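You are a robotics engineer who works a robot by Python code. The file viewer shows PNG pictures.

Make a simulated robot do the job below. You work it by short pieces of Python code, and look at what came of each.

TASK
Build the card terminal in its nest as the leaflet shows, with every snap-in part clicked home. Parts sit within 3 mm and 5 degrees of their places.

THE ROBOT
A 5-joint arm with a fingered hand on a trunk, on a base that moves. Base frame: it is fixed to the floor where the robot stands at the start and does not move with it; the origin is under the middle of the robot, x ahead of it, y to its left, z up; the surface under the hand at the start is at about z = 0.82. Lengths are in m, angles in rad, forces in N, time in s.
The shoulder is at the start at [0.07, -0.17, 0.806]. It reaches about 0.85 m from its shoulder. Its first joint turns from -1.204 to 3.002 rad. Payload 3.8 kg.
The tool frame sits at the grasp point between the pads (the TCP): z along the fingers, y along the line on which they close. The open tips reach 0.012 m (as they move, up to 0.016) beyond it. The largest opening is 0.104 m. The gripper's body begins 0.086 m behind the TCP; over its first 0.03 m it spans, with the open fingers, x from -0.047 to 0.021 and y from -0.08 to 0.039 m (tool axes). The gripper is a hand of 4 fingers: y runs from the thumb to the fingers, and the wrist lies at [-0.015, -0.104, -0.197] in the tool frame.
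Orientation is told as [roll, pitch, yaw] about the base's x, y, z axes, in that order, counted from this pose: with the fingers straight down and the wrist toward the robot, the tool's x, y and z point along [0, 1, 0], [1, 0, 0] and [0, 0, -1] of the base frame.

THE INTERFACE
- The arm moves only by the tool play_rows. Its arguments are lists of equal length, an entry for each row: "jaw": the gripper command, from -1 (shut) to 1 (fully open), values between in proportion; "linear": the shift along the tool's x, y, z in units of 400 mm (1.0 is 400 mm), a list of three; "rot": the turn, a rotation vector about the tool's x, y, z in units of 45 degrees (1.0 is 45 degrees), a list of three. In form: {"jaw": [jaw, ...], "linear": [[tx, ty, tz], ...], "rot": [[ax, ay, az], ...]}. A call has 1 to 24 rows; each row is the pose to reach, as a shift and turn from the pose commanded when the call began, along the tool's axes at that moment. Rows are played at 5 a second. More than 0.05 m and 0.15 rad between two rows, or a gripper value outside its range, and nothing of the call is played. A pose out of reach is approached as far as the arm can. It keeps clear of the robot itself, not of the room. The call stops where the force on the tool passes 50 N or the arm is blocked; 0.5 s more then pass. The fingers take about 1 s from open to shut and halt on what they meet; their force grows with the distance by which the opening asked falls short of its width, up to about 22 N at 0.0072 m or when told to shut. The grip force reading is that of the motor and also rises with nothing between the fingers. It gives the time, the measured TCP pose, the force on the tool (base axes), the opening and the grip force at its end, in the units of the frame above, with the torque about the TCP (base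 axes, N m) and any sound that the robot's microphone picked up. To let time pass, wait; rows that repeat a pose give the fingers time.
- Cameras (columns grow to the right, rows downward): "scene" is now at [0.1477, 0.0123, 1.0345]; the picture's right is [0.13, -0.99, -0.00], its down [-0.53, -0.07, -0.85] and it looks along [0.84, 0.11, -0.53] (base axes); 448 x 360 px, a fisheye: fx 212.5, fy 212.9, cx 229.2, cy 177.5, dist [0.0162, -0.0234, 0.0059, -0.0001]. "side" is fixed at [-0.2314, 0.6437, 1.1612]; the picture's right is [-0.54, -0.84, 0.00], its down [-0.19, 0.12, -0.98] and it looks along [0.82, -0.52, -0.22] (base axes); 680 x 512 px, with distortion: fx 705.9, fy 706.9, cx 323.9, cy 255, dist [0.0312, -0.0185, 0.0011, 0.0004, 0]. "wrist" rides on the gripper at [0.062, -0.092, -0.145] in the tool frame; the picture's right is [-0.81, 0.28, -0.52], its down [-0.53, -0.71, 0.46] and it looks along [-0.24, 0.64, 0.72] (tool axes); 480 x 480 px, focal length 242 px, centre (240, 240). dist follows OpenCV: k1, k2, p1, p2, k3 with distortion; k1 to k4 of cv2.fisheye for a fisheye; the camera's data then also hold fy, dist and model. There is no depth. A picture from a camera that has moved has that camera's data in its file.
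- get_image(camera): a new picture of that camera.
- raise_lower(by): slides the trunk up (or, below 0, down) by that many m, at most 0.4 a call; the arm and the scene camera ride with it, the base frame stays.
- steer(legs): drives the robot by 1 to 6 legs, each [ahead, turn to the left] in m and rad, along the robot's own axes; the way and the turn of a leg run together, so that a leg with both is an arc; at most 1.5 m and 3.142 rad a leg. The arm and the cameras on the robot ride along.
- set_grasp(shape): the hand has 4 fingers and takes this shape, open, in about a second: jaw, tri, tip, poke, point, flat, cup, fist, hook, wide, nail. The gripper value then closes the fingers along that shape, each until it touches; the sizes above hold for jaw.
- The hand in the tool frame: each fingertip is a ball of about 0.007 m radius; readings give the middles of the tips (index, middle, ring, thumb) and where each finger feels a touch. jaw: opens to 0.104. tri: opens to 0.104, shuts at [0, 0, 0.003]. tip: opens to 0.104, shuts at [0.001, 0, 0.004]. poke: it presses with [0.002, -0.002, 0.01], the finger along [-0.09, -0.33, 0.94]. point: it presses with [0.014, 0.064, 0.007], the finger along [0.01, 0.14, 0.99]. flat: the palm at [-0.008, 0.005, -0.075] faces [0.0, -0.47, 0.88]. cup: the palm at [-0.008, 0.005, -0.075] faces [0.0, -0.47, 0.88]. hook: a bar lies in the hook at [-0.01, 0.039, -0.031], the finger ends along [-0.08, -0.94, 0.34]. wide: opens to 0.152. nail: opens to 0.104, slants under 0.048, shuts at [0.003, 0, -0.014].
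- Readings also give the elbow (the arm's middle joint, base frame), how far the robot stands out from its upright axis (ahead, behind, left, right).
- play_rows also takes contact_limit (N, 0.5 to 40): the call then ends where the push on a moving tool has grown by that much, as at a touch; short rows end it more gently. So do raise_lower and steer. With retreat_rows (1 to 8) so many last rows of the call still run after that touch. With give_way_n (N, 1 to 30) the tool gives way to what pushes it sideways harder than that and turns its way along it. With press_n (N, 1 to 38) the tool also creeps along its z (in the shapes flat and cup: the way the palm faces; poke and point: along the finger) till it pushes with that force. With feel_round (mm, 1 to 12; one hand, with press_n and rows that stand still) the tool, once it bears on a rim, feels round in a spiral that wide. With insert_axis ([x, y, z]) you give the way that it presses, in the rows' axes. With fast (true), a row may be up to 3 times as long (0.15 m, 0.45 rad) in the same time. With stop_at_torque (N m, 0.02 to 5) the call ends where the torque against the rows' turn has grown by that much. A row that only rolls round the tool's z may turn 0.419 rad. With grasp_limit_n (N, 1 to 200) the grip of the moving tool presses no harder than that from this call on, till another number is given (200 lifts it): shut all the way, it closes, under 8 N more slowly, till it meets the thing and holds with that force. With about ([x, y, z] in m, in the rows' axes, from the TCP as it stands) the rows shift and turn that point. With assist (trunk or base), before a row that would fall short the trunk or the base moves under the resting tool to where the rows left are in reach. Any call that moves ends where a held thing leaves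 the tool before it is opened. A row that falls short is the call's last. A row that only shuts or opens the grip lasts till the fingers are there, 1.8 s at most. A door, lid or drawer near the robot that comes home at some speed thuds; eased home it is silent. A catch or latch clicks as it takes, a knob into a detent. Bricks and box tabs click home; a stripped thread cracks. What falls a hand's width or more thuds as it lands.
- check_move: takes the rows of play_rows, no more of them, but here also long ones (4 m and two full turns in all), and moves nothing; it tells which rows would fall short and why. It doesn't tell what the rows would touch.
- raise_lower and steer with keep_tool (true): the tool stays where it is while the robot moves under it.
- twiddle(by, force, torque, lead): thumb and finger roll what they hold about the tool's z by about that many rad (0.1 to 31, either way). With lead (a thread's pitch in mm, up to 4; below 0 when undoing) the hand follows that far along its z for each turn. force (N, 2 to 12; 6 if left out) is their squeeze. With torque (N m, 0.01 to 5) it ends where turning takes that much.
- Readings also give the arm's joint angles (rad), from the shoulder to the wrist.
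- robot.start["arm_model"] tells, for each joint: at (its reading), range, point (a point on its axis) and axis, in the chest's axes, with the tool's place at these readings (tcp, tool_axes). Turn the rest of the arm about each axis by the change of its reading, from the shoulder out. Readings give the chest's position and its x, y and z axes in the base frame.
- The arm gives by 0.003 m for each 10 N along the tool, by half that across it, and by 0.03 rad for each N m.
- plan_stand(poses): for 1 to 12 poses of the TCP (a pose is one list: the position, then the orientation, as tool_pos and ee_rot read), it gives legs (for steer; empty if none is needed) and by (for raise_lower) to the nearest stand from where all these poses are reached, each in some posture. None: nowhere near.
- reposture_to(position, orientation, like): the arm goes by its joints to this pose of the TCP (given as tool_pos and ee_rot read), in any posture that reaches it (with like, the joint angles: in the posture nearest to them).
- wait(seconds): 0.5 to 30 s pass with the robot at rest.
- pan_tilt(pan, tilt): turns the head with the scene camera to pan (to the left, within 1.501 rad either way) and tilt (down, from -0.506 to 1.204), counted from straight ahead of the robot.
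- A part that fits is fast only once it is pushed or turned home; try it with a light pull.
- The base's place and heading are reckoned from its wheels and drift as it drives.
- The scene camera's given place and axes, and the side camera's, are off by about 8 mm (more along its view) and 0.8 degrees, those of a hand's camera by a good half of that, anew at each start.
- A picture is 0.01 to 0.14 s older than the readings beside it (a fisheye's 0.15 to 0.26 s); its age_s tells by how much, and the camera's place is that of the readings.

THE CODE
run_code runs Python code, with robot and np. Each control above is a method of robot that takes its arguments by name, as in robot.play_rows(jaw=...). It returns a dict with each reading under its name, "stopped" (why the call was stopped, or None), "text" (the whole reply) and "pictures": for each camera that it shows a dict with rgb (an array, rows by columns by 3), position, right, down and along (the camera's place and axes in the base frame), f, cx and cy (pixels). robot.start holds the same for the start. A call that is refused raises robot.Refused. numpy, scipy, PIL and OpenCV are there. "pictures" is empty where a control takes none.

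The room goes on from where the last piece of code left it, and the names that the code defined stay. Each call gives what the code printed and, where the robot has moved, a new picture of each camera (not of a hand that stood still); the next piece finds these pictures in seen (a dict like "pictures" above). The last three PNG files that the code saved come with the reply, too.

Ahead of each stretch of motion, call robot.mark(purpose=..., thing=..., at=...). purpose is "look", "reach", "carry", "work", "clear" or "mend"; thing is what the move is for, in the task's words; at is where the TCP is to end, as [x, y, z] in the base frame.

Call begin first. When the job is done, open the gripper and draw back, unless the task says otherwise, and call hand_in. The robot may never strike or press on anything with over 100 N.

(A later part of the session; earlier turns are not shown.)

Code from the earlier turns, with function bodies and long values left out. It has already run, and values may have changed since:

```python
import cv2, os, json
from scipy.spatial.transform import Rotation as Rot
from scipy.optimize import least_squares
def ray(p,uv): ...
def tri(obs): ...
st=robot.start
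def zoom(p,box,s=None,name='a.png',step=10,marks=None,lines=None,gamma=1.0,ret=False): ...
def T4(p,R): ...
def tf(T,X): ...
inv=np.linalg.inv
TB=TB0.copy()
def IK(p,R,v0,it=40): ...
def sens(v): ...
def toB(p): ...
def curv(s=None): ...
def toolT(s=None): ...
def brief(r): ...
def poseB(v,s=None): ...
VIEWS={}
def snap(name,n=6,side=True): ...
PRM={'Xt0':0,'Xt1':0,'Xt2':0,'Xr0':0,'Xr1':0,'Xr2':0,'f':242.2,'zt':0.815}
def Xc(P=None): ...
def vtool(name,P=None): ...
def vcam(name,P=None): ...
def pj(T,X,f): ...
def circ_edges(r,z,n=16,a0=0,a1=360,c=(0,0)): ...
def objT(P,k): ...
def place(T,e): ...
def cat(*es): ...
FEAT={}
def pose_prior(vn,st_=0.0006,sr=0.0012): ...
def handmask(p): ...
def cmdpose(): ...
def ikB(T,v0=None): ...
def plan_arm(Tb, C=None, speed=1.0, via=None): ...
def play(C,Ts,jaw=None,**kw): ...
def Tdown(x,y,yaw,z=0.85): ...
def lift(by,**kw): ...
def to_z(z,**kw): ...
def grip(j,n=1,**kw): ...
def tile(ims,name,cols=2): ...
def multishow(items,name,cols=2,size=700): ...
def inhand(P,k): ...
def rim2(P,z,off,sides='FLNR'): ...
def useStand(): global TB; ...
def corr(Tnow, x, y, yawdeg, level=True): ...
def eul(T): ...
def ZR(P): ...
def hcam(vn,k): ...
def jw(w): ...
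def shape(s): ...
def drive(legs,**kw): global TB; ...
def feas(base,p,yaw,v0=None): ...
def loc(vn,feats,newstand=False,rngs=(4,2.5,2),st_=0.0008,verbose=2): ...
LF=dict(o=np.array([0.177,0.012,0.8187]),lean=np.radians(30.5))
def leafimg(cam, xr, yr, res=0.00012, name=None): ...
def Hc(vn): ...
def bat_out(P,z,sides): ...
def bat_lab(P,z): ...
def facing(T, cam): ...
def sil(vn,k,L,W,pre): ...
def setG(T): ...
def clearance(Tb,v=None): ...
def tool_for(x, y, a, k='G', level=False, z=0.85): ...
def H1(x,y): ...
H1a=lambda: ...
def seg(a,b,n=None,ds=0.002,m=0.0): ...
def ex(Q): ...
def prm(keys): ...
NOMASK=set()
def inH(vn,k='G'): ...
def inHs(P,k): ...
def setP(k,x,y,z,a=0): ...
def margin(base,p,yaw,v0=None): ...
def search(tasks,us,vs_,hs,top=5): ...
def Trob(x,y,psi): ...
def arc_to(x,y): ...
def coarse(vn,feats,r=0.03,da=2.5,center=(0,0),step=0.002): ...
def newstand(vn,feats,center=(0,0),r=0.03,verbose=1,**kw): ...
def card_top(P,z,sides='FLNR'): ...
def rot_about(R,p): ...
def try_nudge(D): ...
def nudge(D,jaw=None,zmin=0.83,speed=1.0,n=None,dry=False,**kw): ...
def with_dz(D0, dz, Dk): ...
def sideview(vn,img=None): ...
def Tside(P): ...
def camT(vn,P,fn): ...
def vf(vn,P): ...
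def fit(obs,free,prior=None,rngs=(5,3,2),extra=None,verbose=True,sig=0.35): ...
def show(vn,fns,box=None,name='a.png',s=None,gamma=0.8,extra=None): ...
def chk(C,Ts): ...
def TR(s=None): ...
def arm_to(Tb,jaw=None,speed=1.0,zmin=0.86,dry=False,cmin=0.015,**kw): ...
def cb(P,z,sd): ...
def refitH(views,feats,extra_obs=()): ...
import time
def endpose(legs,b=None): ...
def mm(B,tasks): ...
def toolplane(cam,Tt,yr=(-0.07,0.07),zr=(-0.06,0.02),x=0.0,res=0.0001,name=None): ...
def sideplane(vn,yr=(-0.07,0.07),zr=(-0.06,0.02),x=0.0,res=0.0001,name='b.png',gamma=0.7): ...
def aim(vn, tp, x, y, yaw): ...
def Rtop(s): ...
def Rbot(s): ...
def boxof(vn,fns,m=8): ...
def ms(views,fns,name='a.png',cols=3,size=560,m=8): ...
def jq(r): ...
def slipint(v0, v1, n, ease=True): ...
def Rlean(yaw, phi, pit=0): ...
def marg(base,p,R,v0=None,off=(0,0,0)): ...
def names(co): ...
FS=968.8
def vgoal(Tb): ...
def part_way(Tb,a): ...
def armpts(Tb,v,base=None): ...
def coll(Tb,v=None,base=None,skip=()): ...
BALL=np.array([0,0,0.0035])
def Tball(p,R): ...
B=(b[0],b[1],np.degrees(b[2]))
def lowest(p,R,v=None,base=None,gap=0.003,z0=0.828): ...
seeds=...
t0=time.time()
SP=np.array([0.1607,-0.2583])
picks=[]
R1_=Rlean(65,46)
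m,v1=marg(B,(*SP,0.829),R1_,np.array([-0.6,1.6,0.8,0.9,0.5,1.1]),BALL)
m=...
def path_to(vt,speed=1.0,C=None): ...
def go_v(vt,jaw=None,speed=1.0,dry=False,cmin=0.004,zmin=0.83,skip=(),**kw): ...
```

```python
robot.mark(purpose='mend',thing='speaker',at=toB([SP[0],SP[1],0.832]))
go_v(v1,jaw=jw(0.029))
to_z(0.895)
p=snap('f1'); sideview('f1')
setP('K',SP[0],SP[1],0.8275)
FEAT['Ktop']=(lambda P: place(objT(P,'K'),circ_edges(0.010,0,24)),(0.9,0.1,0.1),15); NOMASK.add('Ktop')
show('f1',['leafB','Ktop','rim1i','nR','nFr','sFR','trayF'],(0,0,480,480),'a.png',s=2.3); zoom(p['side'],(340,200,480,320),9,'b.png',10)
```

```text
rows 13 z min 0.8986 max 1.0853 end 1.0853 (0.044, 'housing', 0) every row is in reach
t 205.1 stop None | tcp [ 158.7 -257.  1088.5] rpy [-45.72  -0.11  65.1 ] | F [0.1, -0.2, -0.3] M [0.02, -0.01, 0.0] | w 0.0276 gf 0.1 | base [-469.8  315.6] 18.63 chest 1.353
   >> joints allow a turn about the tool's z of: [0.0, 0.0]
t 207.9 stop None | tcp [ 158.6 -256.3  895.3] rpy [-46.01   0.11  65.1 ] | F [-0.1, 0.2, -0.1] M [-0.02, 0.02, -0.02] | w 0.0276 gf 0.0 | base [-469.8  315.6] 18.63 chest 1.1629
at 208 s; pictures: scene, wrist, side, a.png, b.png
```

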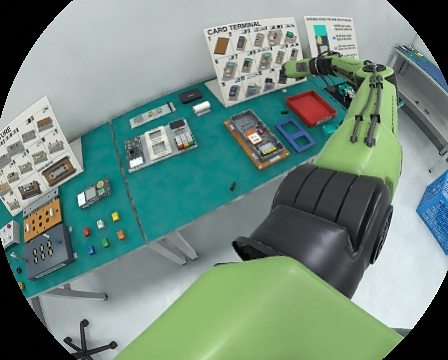

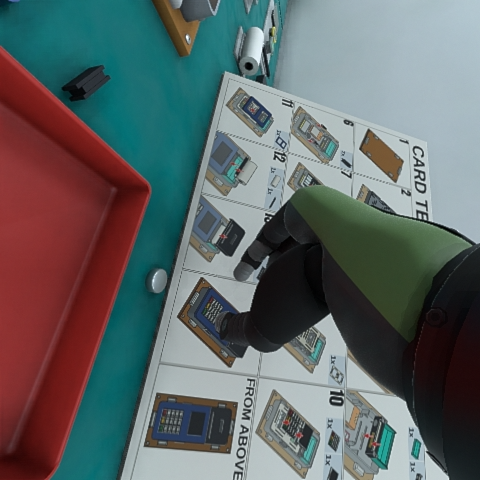

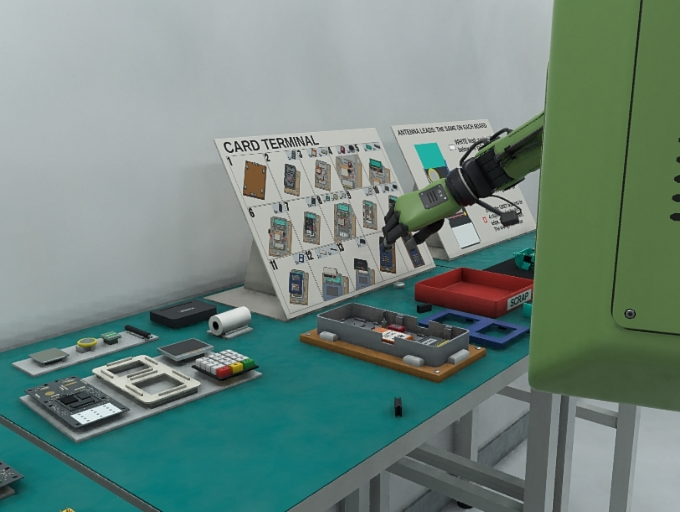

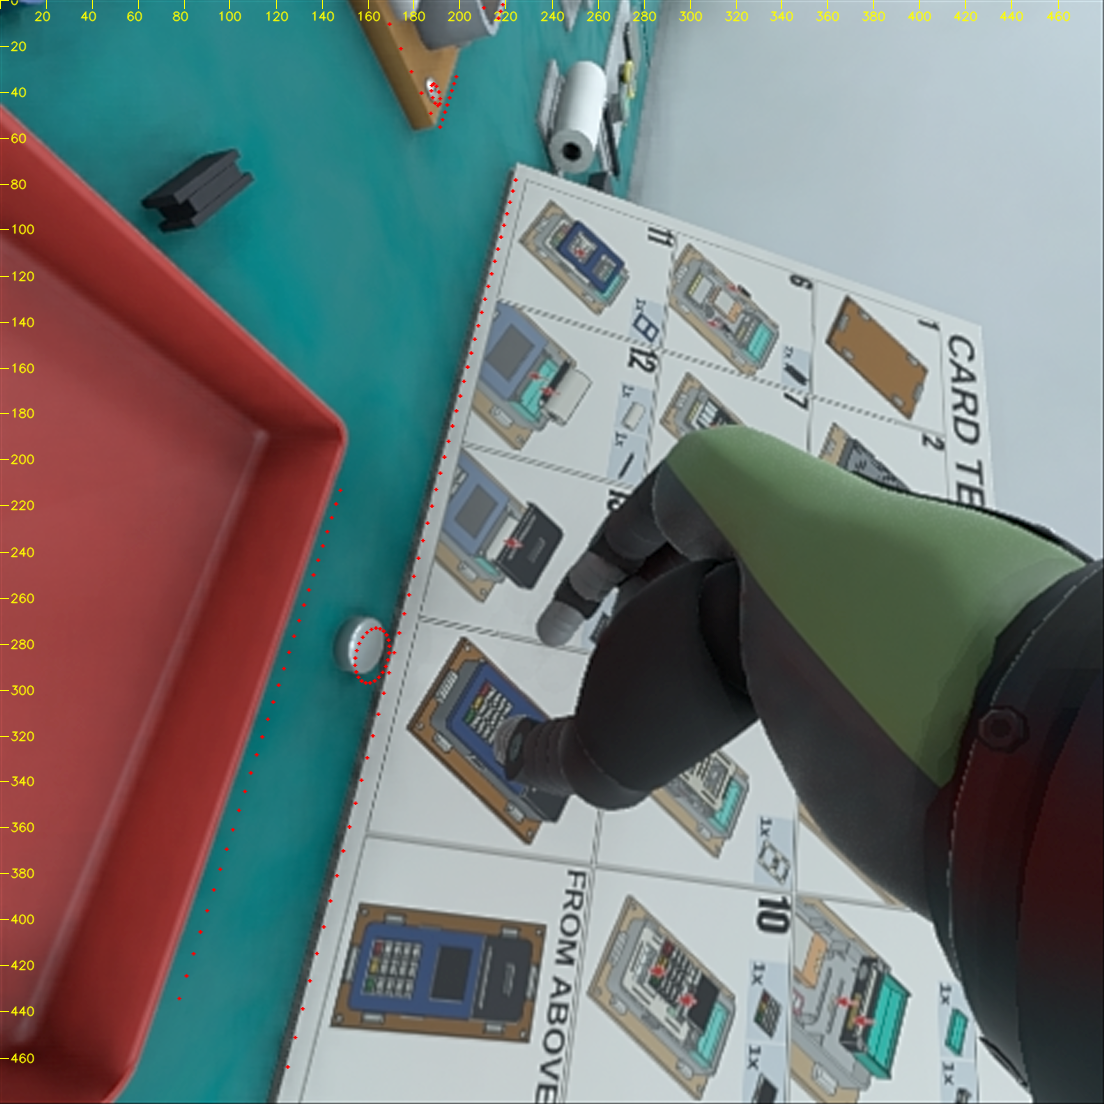

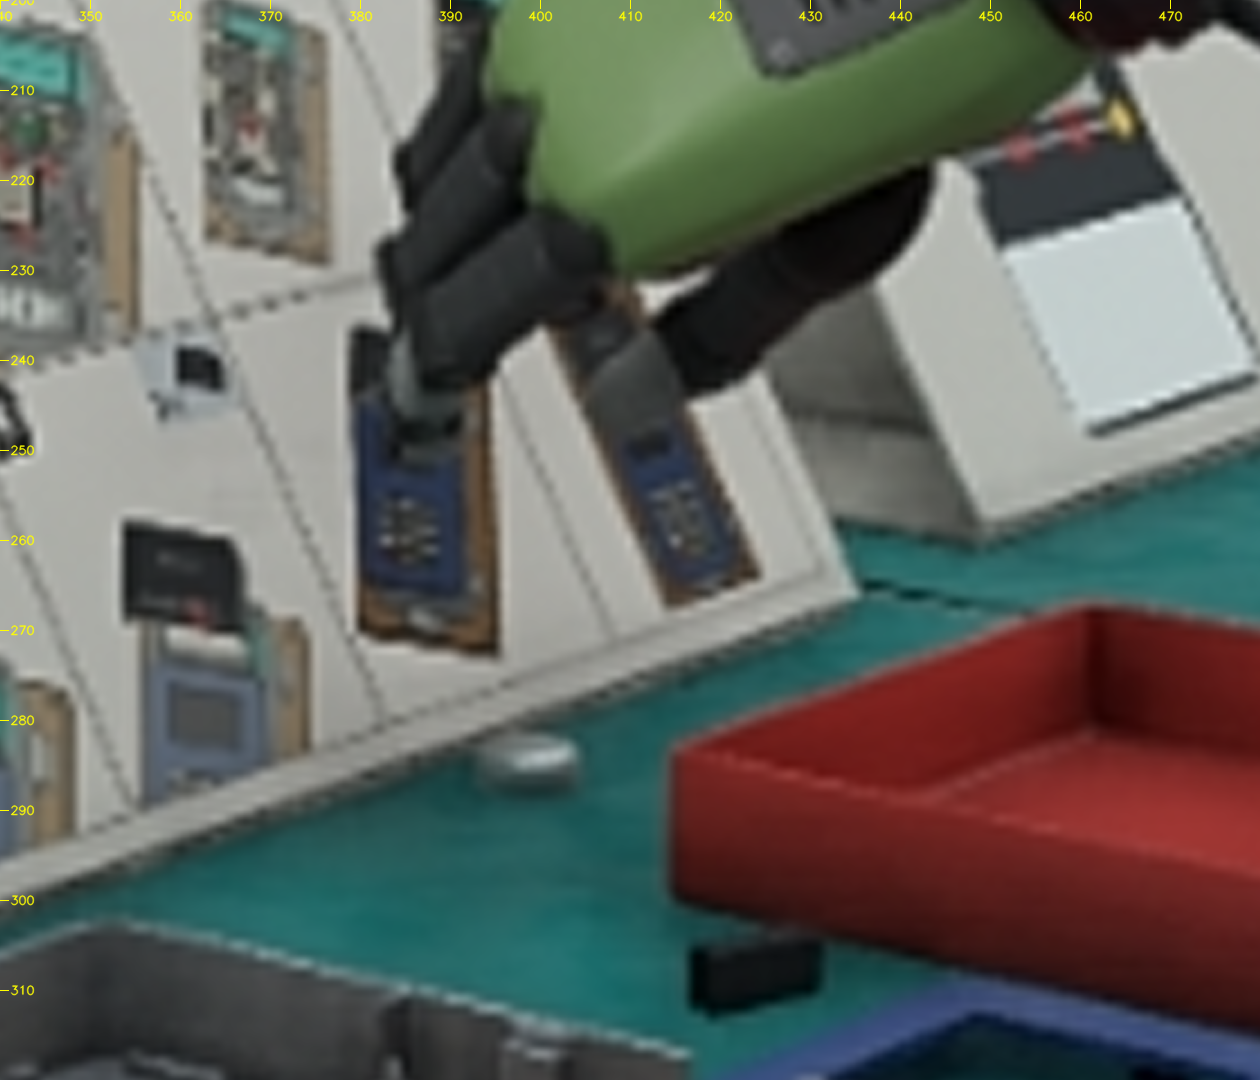

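```python
to_z(0.846,contact_limit=3) if False else to_z(0.848)
p=snap('f2'); sideview('f2')
for v_ in ('f1','f2'):
    for k in pose_prior(v_): PRM[k]=0
multishow([('f1',['Ktop'],(135,258,185,308)),('f2',['Ktop'],boxof('f2',['Ktop'],14))],'a.png',2,800)
zoom(p['side'],(370,245,440,305),18,'b.png',10)
print(st['fingertips'],coll(toolT(),curv()))
```

```text
t 209.1 stop None | tcp [ 158.1 -257.   848.7] rpy [-46.01   0.11  65.16] | F [0.3, -0.5, 0.5] M [-0.03, 0.01, -0.02] | w 0.0276 gf 0.0 | base [-470.   315.5] 18.63 chest 1.1151
[[0.0002, 0.0213, 0.0029], [-0.0082, -0.0032, -0.0469], [-0.0248, -0.0071, -0.055], [-0.0005, -0.0222, 0.0029]] (0.0209, 'leaflet', 0)
at 209 s; pictures: scene, wrist, side, a.png, b.png
```

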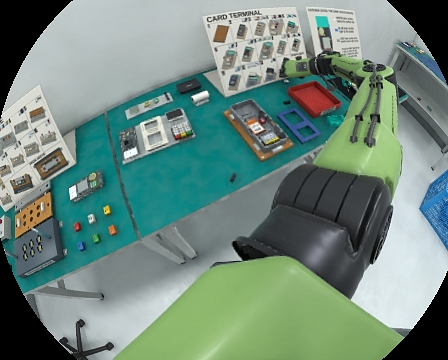

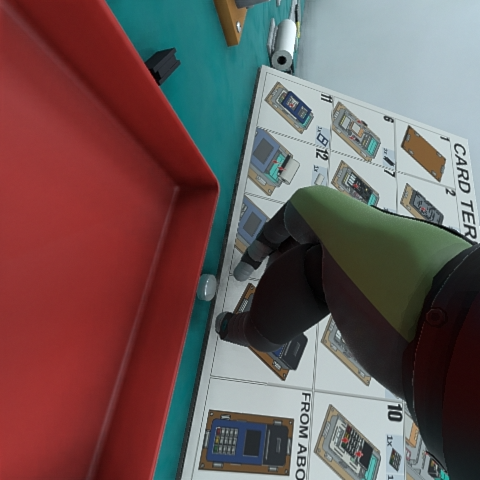

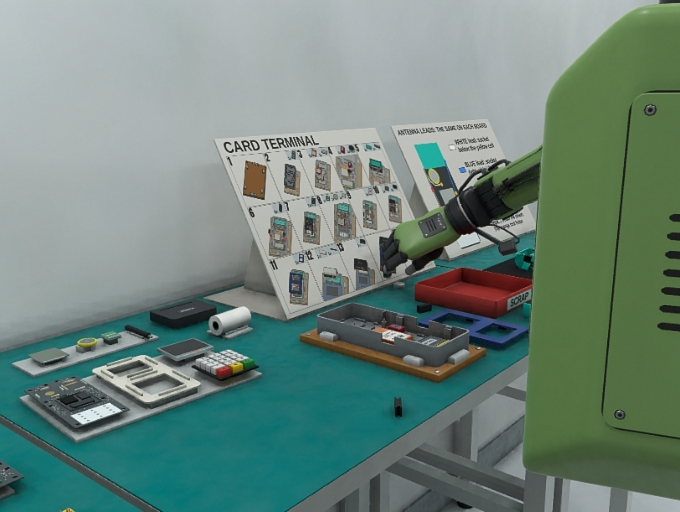

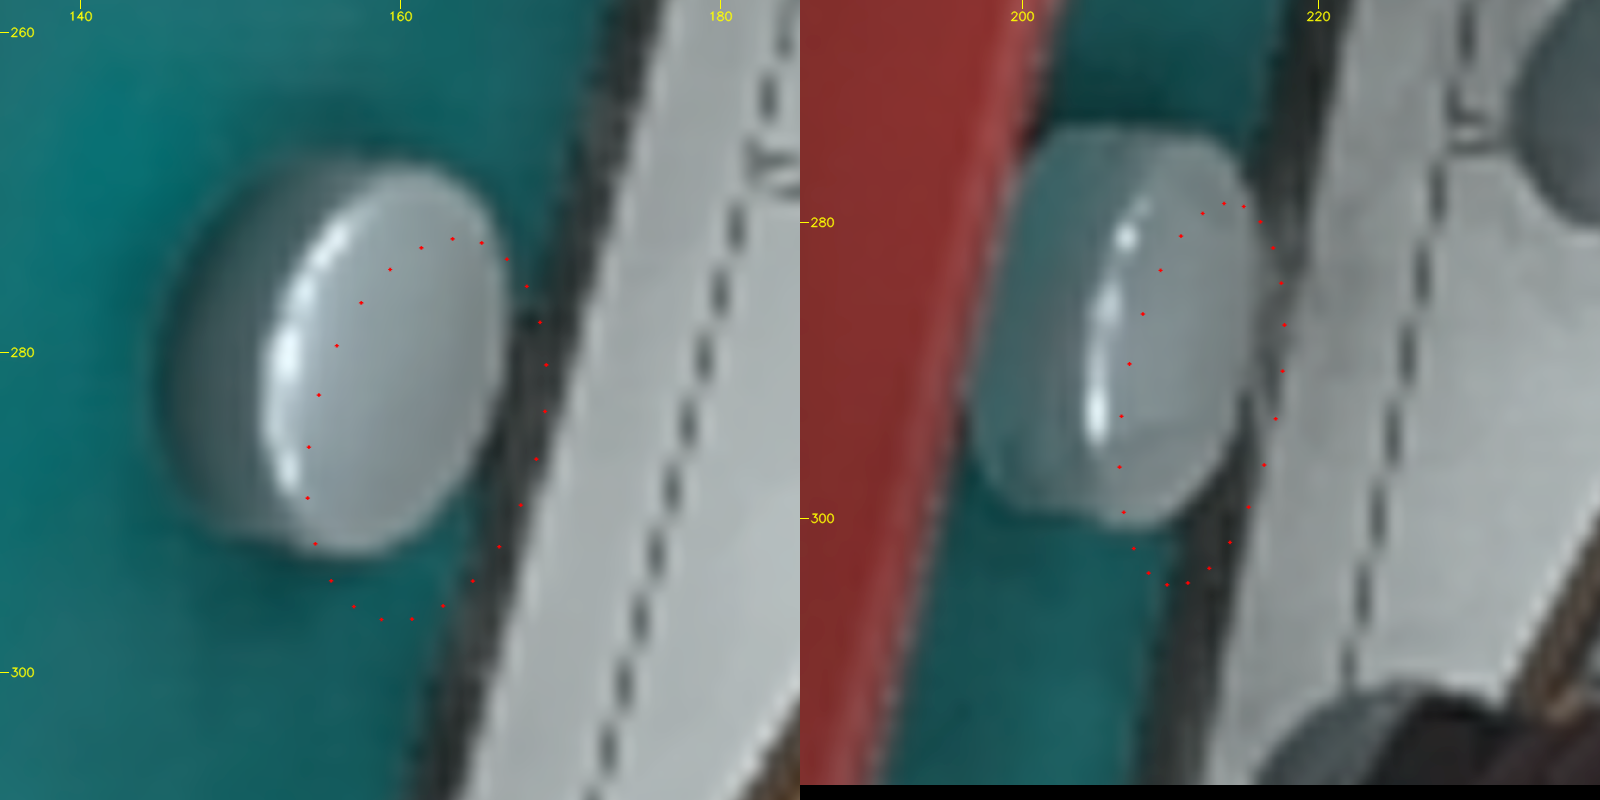

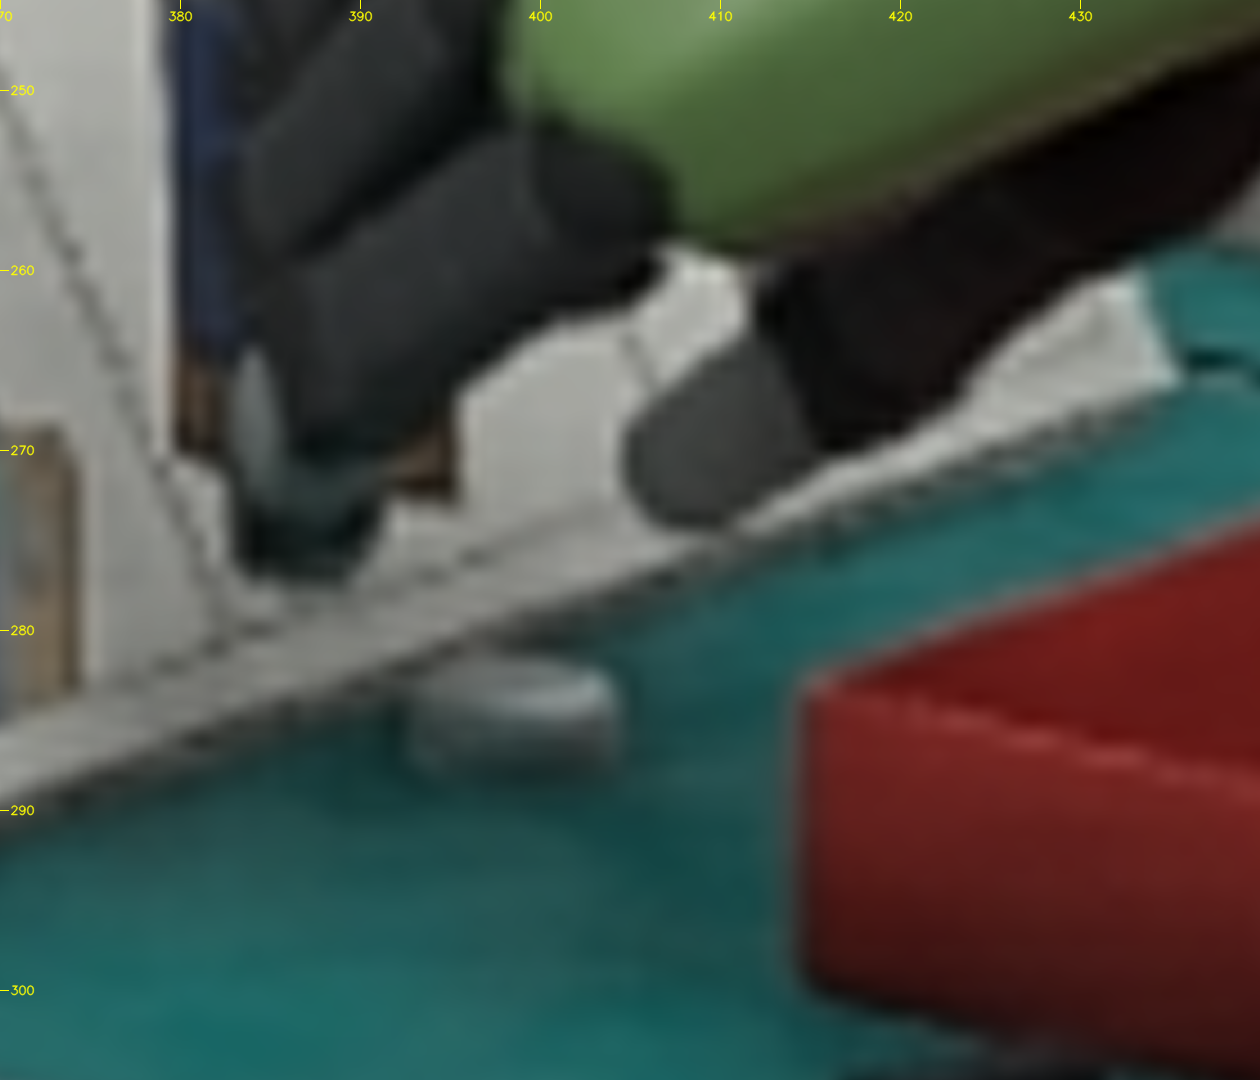

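```python
def sphere_edges(c,r,cam,a0,a1,n=10):
    d=c-cam[:3,3]; d/=np.linalg.norm(d); ex=cam[:3,0]-d*(cam[:3,0]@d); ex/=np.linalg.norm(ex); ey=np.cross(d,ex)
    t=np.radians(np.linspace(a0,a1,n)); X=c+r*(np.cos(t)[:,None]*ex-np.sin(t)[:,None]*ey); D_=-np.sin(t)[:,None]*ex-np.cos(t)[:,None]*ey; return X,D_
for v_ in ('f1','f2'):
    for k in pose_prior(v_): PRM[k]=0
X,e_=tri([(vcam('f1'),np.array([[159.0,280.4]])),(vcam('f2'),np.array([[210.1,287.4]]))]); print(X,e_)
setP('K',*X)
fit([('f1','Ktop'),('f2','Ktop')],['Kx','Ky','Kz'],{},rngs=(2,1.5))
KW=np.array([PRM['Kx'],PRM['Ky'],PRM['Kz']])
T=vtool('f2'); print('wrist only: speaker top - ball centre (bench)',((KW-tf(T,BALL))*1000).round(1))
th=np.array([-0.0003,-0.0218,0.003])
FEAT['thS']=(lambda P: sphere_edges(tf(vtool('f2',P),th),0.0075,Tside(P),110,290),(-0.33,-0.33,-0.33),8); NOMASK.add('thS')
FEAT['Kside']=(lambda P: cat(place(objT(P,'K'),circ_edges(0.010,0,24)),place(objT(P,'K'),circ_edges(0.010,-0.0068,8,50,180))),'any',8)
multishow([('f2s',['thS','Kside'],boxof('f2s',['thS','Kside'],10)),('f2',['Ktop'],boxof('f2',['Ktop'],14))],'a.png',2,800)
```

```text
[ 0.1555 -0.2558  0.8272] [array([[-0.044 ,  0.2243]]), array([[ 0.037 , -0.2431]])]
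f1:Ktop 24/24 0.14 | f2:Ktop 24/24 0.32
Kx=156.69(0.69)  Ky=-255.62(0.15)  Kz=826.78(0.41)
wrist only: speaker top - ball centre (bench) [ -3.7   2.5 -19.5]
at 209 s; pictures: a.png
```

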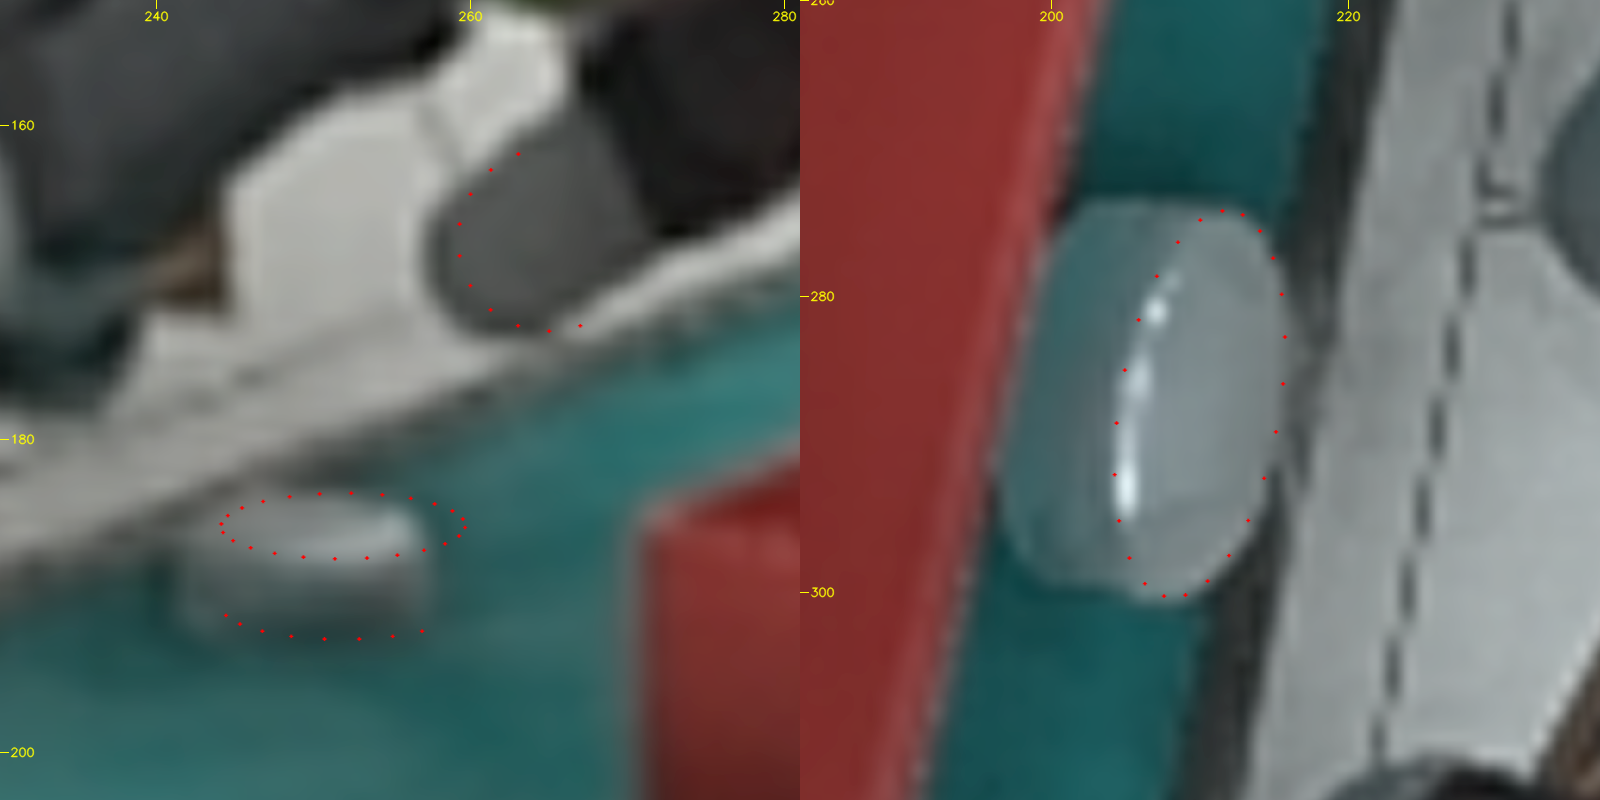

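```python
d_=KW-tf(vtool('f2'),[0.0002,-0.0003,0.0035])
nudge(T4([d_[0],d_[1],0],np.eye(3)))
lift(-0.030,contact_limit=2)
p=snap('f3'); sideview('f3'); print(st['fingertips'])
show('f3',['Ktop'],(190,240,290,340),'a.png',s=10); zoom(p['side'],(370,255,440,305),18,'b.png',10)
```

```text
nudge mm [ -3.4    2.68 -11.07] chest off -1.1
t 209.7 stop None | tcp [ 153.5 -254.8  837.5] rpy [-45.89   0.17  65.04] | F [0.3, 0.0, 0.5] M [-0.02, -0.01, -0.02] | w 0.0276 gf 0.1 | base [-470.1  315.6] 18.62 chest 1.1151
   >> joints allow a turn about the tool's z of: [0.0, 0.0]
t 211.1 stop the force on the tool changed by as much as was asked; the commanded pose is now the measured one | tcp [ 155.3 -255.6  831.6] rpy [-45.89   0.    65.21] | F [0.9, -0.1, 1.6] M [-0.02, -0.04, 0.0] | w 0.028 gf 0.0 | base [-470.1  315.5] 18.61 chest 1.104
   >> touch: [[0.0032, 0.0231, 0.0135], -, -, [0.0034, -0.0262, 0.0121]]
   >> stopped: the force on the tool changed by as much as was asked; the commanded pose is now the measured one
[[0.0002, 0.0213, 0.0029], [-0.0082, -0.0032, -0.0469], [-0.0248, -0.0071, -0.055], [-0.0005, -0.0222, 0.0029]]
at 211 s; pictures: scene, wrist, side, a.png, b.png
```

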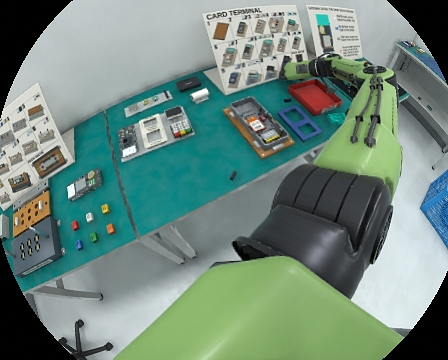

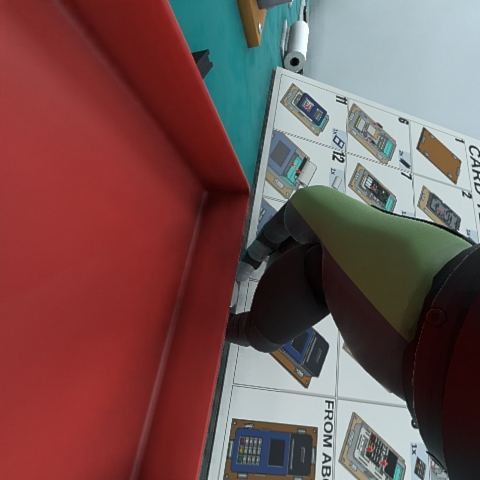

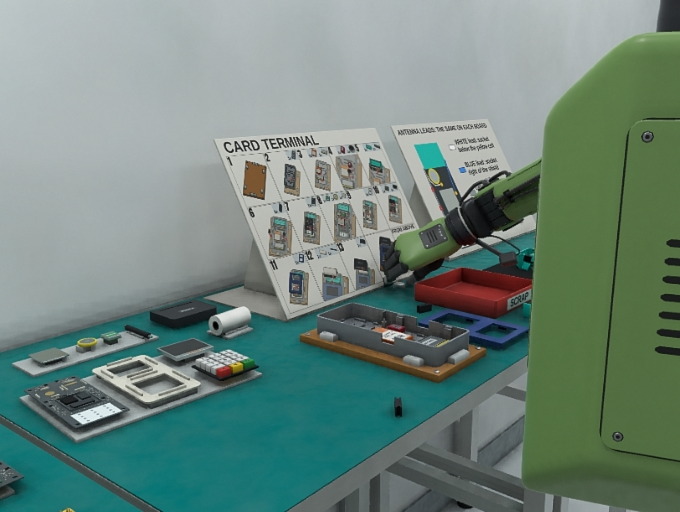

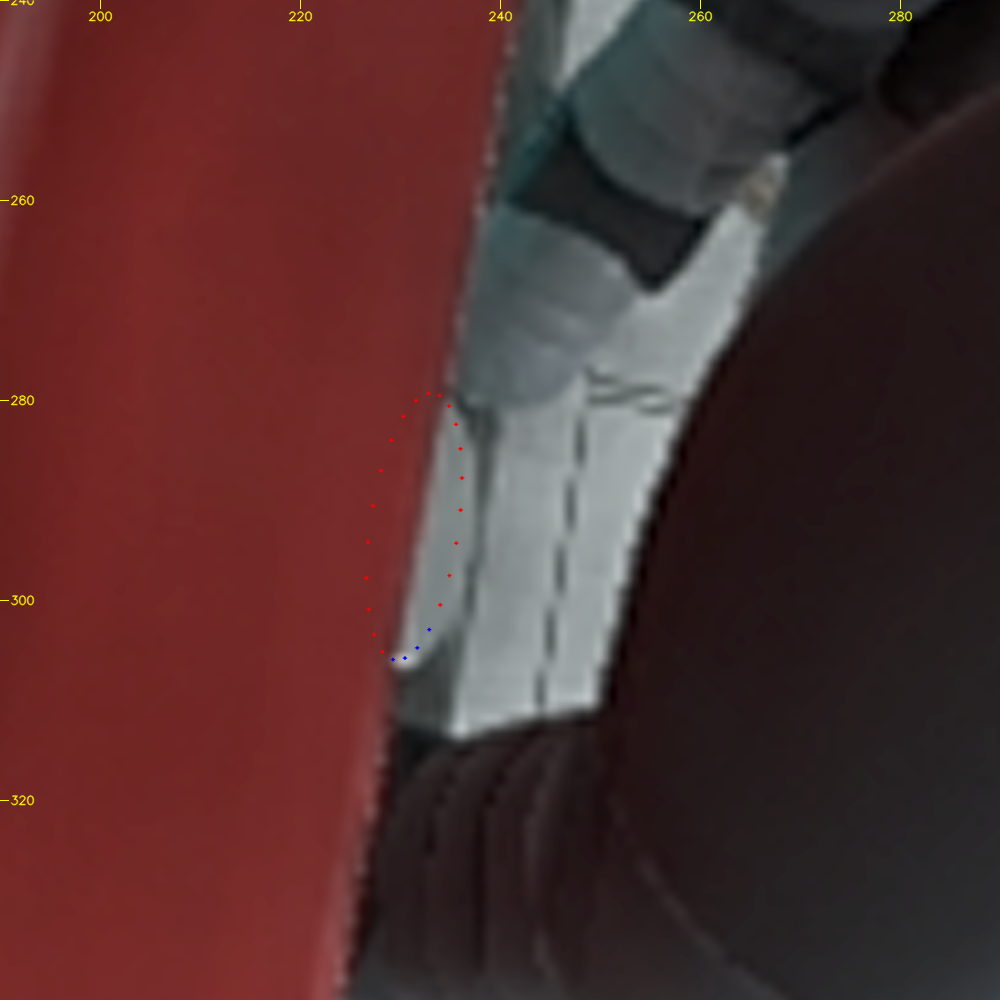

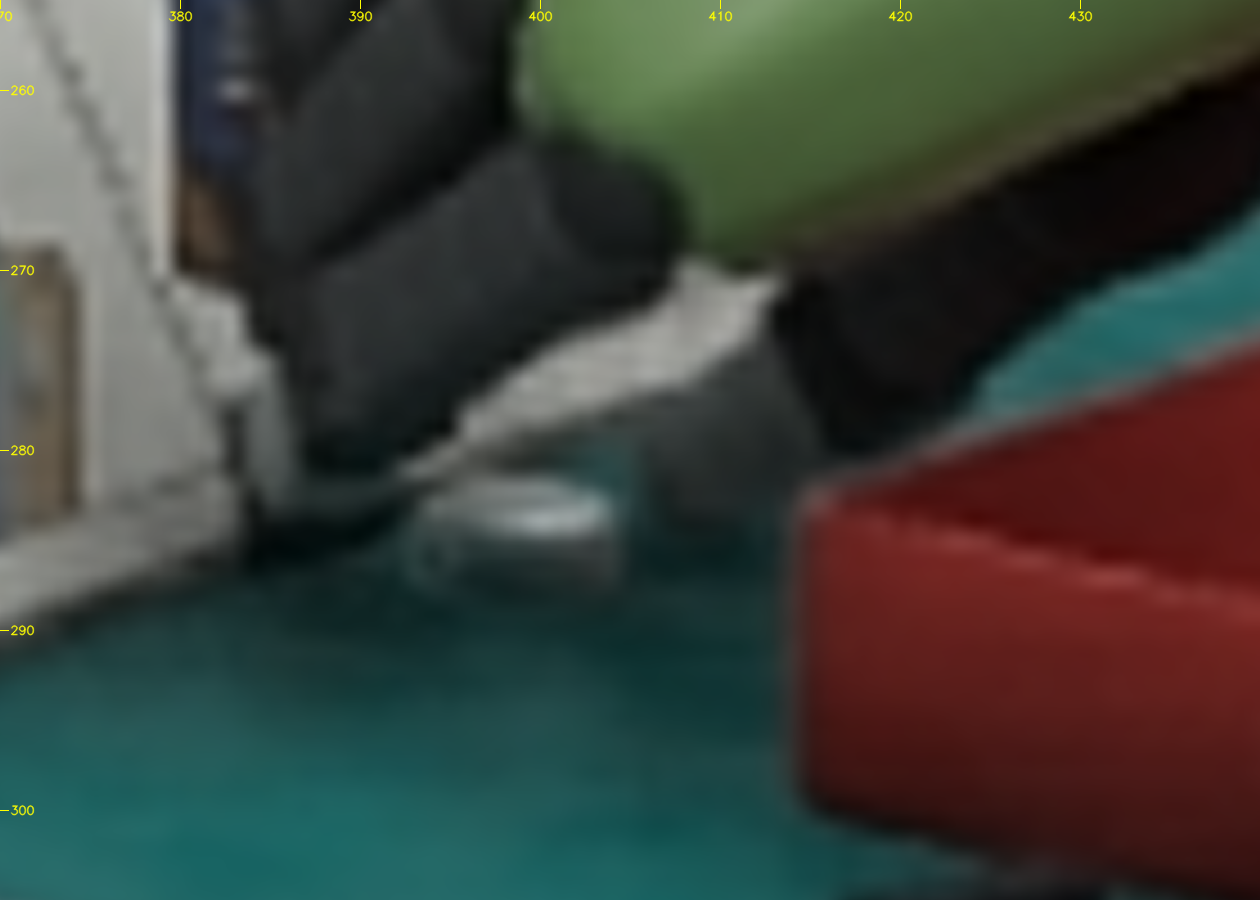

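```python
def track(v0,v1,box,rng=25):
    x0,y0,x1,y1=box; A=VIEWS[v0]['rgb'].astype(np.float32); Bm=VIEWS[v1]['rgb'].astype(np.float32)
    r=cv2.matchTemplate(Bm[y0-rng:y1+rng,x0-rng:x1+rng],A[y0:y1,x0:x1],cv2.TM_CCOEFF_NORMED); j,i=np.unravel_index(r.argmax(),r.shape)
    sx=0.5*(r[j,i-1]-r[j,i+1])/(r[j,i-1]-2*r[j,i]+r[j,i+1]); sy=0.5*(r[j-1,i]-r[j+1,i])/(r[j-1,i]-2*r[j,i]+r[j+1,i]); return np.array([i+sx-rng,j+sy-rng]),r.max()
kn=np.array([0.0,0.025,-0.075])
for v_ in ('f2','f3'): print(v_,pj(Tside(PRM),tf(vtool(v_),kn)[None],FS))
print(track('f2s','f3s',(244,120,275,150)))
T=vtool('f3'); d_=KW-tf(T,[0.0002,-0.0003,0.0035]); lat=np.array([-np.sin(np.radians(65)),np.cos(np.radians(65)),0]); ax=np.array([np.cos(np.radians(65)),np.sin(np.radians(65)),0])
print('lateral %.1f along %.1f up %.1f'%(d_@lat*1000,d_@ax*1000,d_[2]*1000))
# wrist pictures against each other through the leaflet
def leaf_pnp(vref,vn,box=None):
    c=vcam(vref); g0=cv2.cvtColor(VIEWS[vref]['rgb'],cv2.COLOR_RGB2GRAY); g1=cv2.cvtColor(VIEWS[vn]['rgb'],cv2.COLOR_RGB2GRAY)
    m0=(handmask(VIEWS[vref])==0).astype(np.uint8); m1=handmask(VIEWS[vn])
    P0=cv2.goodFeaturesToTrack(g0,500,0.02,5,mask=m0)[:,0]; d=ray(c,P0); nrm=np.array([-np.cos(LF['lean']),0,np.sin(LF['lean'])])
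    t=((LF['o']-c['position'])@nrm)/(d@nrm); X=c['position']+d*t[:,None]; e=np.array([np.sin(LF['lean']),0,np.cos(LF['lean'])]); q=X-LF['o']
    ok=(t>0)&(q@e>0.008)&(q@e<0.25)&(q[:,1]<-0.005)&(q[:,1]>-0.42); P0,X=P0[ok],X[ok]
    G=pj(vcam(vn)['T'],X,PRM['f']).astype(np.float32); P1,s_,er=cv2.calcOpticalFlowPyrLK(g0,g1,P0.astype(np.float32),G.copy(),winSize=(11,11),maxLevel=1,flags=cv2.OPTFLOW_USE_INITIAL_FLOW)
    ii=np.clip(P1.round().astype(int),0,479); ok=(s_[:,0]>0)&(np.linalg.norm(P1-G,axis=1)<5)&(m1[ii[:,1],ii[:,0]]==0); X,P1=X[ok],P1[ok]
    ks=list(pose_prior(vn))
    def res(x):
        Q=dict(PRM); Q.update(zip(ks,x)); return np.r_[(pj(vtool(vn,Q)@Xc(Q),X,Q['f'])-P1).ravel()/0.4,np.array(x[3:])/0.002]
    s=least_squares(res,[PRM.get(k,0) for k in ks],loss='cauchy'); PRM.update(zip(ks,s.x)); print(vn,len(X),'pts',(s.x[:3]*1000).round(2),np.degrees(s.x[3:]).round(2),'med',np.median(np.abs(s.fun))*0.4)
leaf_pnp('f2','f1'); leaf_pnp('f2','f3')
fit([('f1','Ktop'),('f2','Ktop')],['Kx','Ky','Kz'],{},rngs=(2,1.5)); K2=np.array([PRM['Kx'],PRM['Ky'],PRM['Kz']])
d_=K2-tf(vtool('f3'),[0.0002,-0.0003,0.0035]); print('lateral %.1f along %.1f up %.1f'%(d_@lat*1000,d_@ax*1000,d_[2]*1000))
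show('f3',['Ktop'],(215,260,265,320),'a.png',s=12);
```

```text
f2 [[256.8621 138.9457]]
f3 [[258.2617 153.1788]]
(array([ 1.4546, 14.8973]), np.float32(0.9933716))
lateral 1.1 along 0.9 up -2.2
f1 273 pts [-1.04 -0.1   1.86] [-0.09 -0.11 -0.06] med 0.11460107822159671
f3 255 pts [-0.06  0.17 -1.16] [0.01 0.03 0.15] med 0.07868379509437773
f1:Ktop 24/24 0.27 | f2:Ktop 24/24 0.46
Kx=160.21(0.74)  Ky=-255.36(0.16)  Kz=825.31(0.44)
lateral -2.1 along 2.5 up -2.5
at 211 s; pictures: a.png
```

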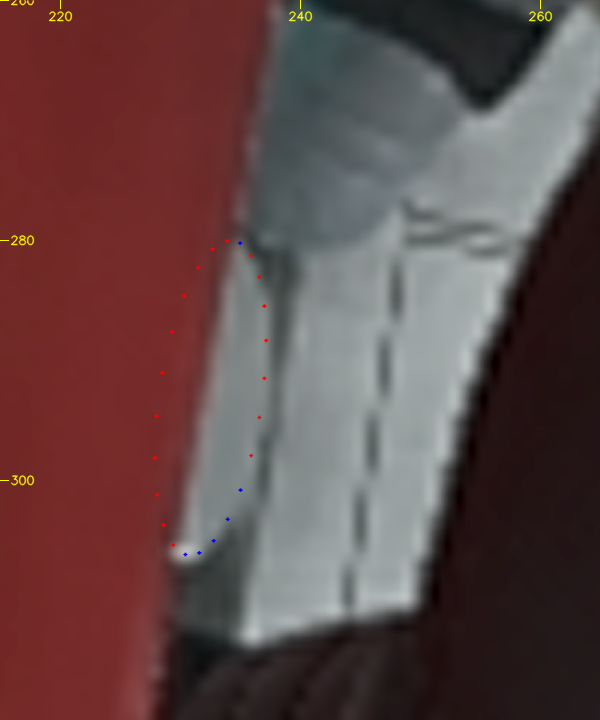

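```python
for v_ in ('f1','f2','f3'):
    for k in pose_prior(v_): PRM[k]=0
PRM.update({'f1.t0':0.003,'f1.t1':-0.002,'f1.t2':0.001})
loc('f1',['leafB','nR','nFr','sFR','rim1i'],st_=0.004,verbose=2)
for dx in (0.002,0.004):
    PRM.update({'f1.t0':dx,'f1.t1':-0.0025,'f1.t2':0.001+(dx-0.003)*-0.3}); 
    for v_ in ('f2','f3'): PRM.update({v_+'.t0':dx,v_+'.t1':-0.0025,v_+'.t2':0})
    leaf_pnp('f1','f2'); leaf_pnp('f2','f3'); setP('K',0.157+dx,-0.258,0.827)
    fit([('f1','Ktop'),('f2','Ktop')],['Kx','Ky','Kz'],{},rngs=(3,2,1.5)); K2=np.array([PRM['Kx'],PRM['Ky'],PRM['Kz']])
    d_=K2-tf(vtool('f3'),[0.0002,-0.0003,0.0035]); print('lateral %.1f along %.1f up %.1f'%(d_@lat*1000,d_@ax*1000,d_[2]*1000))
print([ (VIEWS[v_]['st']['chest position'][2],VIEWS[v_]['st']['tool_pos'][2]) for v_ in ('f1','f2','f3')])
print(track('f1s','f2s',(244,80,275,110),45), pj(Tside(PRM),tf(vtool('f2'),kn)[None],FS)-pj(Tside(PRM),tf(vtool('f1'),kn)[None],FS))
PRM.update({'Kx':0.1607,'Ky':-0.2583,'Kz':0.8275})
multishow([('f3s',['Kside'],(225,160,275,205)),('f1s',['Kside'],(225,160,275,205))],'a.png',2,800)
```

```text
f1:leafB 50/50 0.07 | f1:nR 5/30 0.11 | f1:nFr 8/8 0.11 | f1:sFR 10/10 0.53 | f1:rim1i 1/78 0.70
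f1.t0=1.94(0.82)  f1.t1=0.96(1.24)  f1.t2=-0.11(0.59)  f1.r0=0.10(0.06)  f1.r1=0.00(0.08)  f1.r2=-0.07(0.07)
f2 260 pts [ 2.86 -2.21  0.08] [ 0.17  0.15 -0.02] med 0.10724896217860191
f3 255 pts [ 2.8  -2.   -0.86] [0.17 0.16 0.13] med 0.07618986783609216
f1:Ktop 24/24 0.18 | f2:Ktop 24/24 0.37
Kx=161.33(0.71)  Ky=-257.67(0.15)  Kz=826.10(0.42)
lateral -0.6 along 1.6 up -2.0
f2 260 pts [ 4.86 -2.19 -0.11] [ 0.17  0.15 -0.02] med 0.1070994137952539
f3 255 pts [ 4.81 -1.98 -0.89] [0.17 0.16 0.13] med 0.07811565914767016
f1:Ktop 24/24 0.14 | f2:Ktop 24/24 0.32
Kx=162.05(0.70)  Ky=-257.79(0.14)  Kz=826.46(0.41)
lateral 0.5 along 1.0 up -1.6
[(1.1629, 0.8949), (1.1151, 0.8483), (1.104, 0.8312)]
(array([ 0.0681, 39.1478]), np.float32(0.9959983)) [[ 0.1257 38.7566]]
at 211 s; pictures: a.png
```

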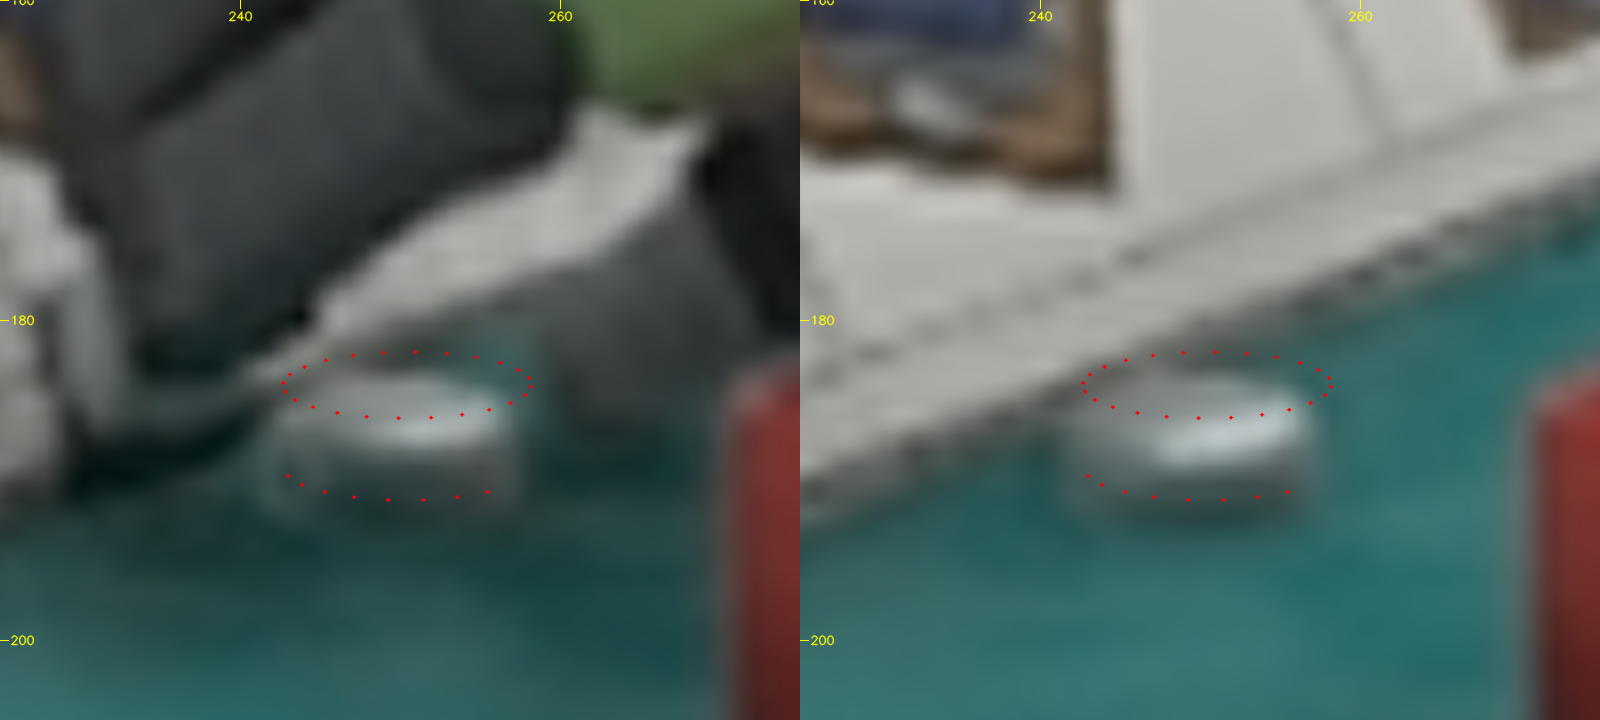

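```python
from scipy.optimize import brentq
def plan_flip(n=10,end=(0.107,-0.108),phi2=-44,zend=0.8327,bump=0.024):
    C=cmdpose(); vc=ikB(C); p0=tf(TB@C,BALL); Ts=[]; Vs=[]; v=vc.copy(); Y=65.0; Ti=inv(TB@TR())
    for k in range(1,n+1):
        a=k/n; s=0.55*a+0.45*(3*a*a-2*a**3); ph=46+(phi2-46)*s
        xy=p0[:2]+(np.array(end)-p0[:2])*s+np.array([0.010,0])*np.sin(np.pi*s); z=p0[2]+(zend-p0[2])*s+bump*np.sin(np.pi*a)**0.8
        def sol(Y_):
            Tb=Tball((*xy,z),Rlean(Y_,ph)); A=Ti@Tb; return IK(A[:3,3],A[:3,:3],v),Tb
        for it in range(12):
            v0,Tb=sol(Y); v1_,_=sol(Y-0.2) 
            if v0 is None or v1_ is None: Y-=3; continue
            dh=v0[5]-vc[5]
            if abs(dh)<1e-5: break
            Y-=np.clip(dh/((v0[5]-v1_[5])/0.2),-6,6)
        v=v0; Vs.append(v); Ts.append(inv(TB)@Tb); A=[C]+Ts
        print(k,'Y %.1f phi %.1f'%(Y,ph),(tf(Tb,BALL)*1000).round(1),v.round(2),coll(Tb,v),'rot %.2f'%Rot.from_matrix(A[-2][:3,:3].T@A[-1][:3,:3]).magnitude())
        Y-=6
    return C,Ts,Vs
C,Ts,Vs=plan_flip(); print(chk(C,Ts))
```

```text
1 Y 65.2 phi 39.9 [ 156.2 -246.   838.6] [-0.66  1.63  0.8   0.86  0.62  1.11] (0.0197, 'mat', 0) rot 0.10
2 Y 63.0 phi 31.9 [ 154.3 -232.8  845.2] [-0.73  1.71  0.78  0.91  0.8   1.11] (0.0238, 'leaflet', 0) rot 0.15
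3 Y 57.9 phi 22.4 [ 151.6 -217.2  850.2] [-0.81  1.79  0.76  0.96  1.03  1.11] (0.0255, 'leaflet', 0) rot 0.19
4 Y 49.2 phi 11.9 [ 147.6 -200.   853.4] [-0.87  1.85  0.75  1.    1.3   1.11] (0.0259, 'leaflet', 0) rot 0.24
5 Y 37.6 phi 1.0 [ 142.2 -182.   854.8] [-0.89  1.87  0.75  1.02  1.6   1.11] (0.0263, 'leaflet', 0) rot 0.28
6 Y 26.0 phi -9.9 [ 135.4 -164.   854.3] [-0.87  1.85  0.77  1.02  1.86  1.11] (0.0262, 'leaflet', 1) rot 0.28
7 Y 16.6 phi -20.4 [ 127.6 -146.8  852. ] [-0.82  1.8   0.82  1.02  2.06  1.11] (0.028, 'leaflet', 1) rot 0.25
8 Y 9.9 phi -29.9 [ 119.6 -131.2  847.8] [-0.76  1.74  0.87  1.01  2.2   1.11] (0.0301, 'mat', 0) rot 0.20
9 Y 5.2 phi -37.9 [ 112.5 -118.   841.8] [-0.7   1.66  0.91  1.01  2.28  1.11] (0.0232, 'mat', 0) rot 0.16
10 Y 1.7 phi -44.0 [ 107.  -108.   832.7] [-0.65  1.59  0.94  0.99  2.33  1.11] (0.0132, 'mat', 0) rot 0.12
every row is in reach
at 211 s; pictures: scene, wrist, side
```

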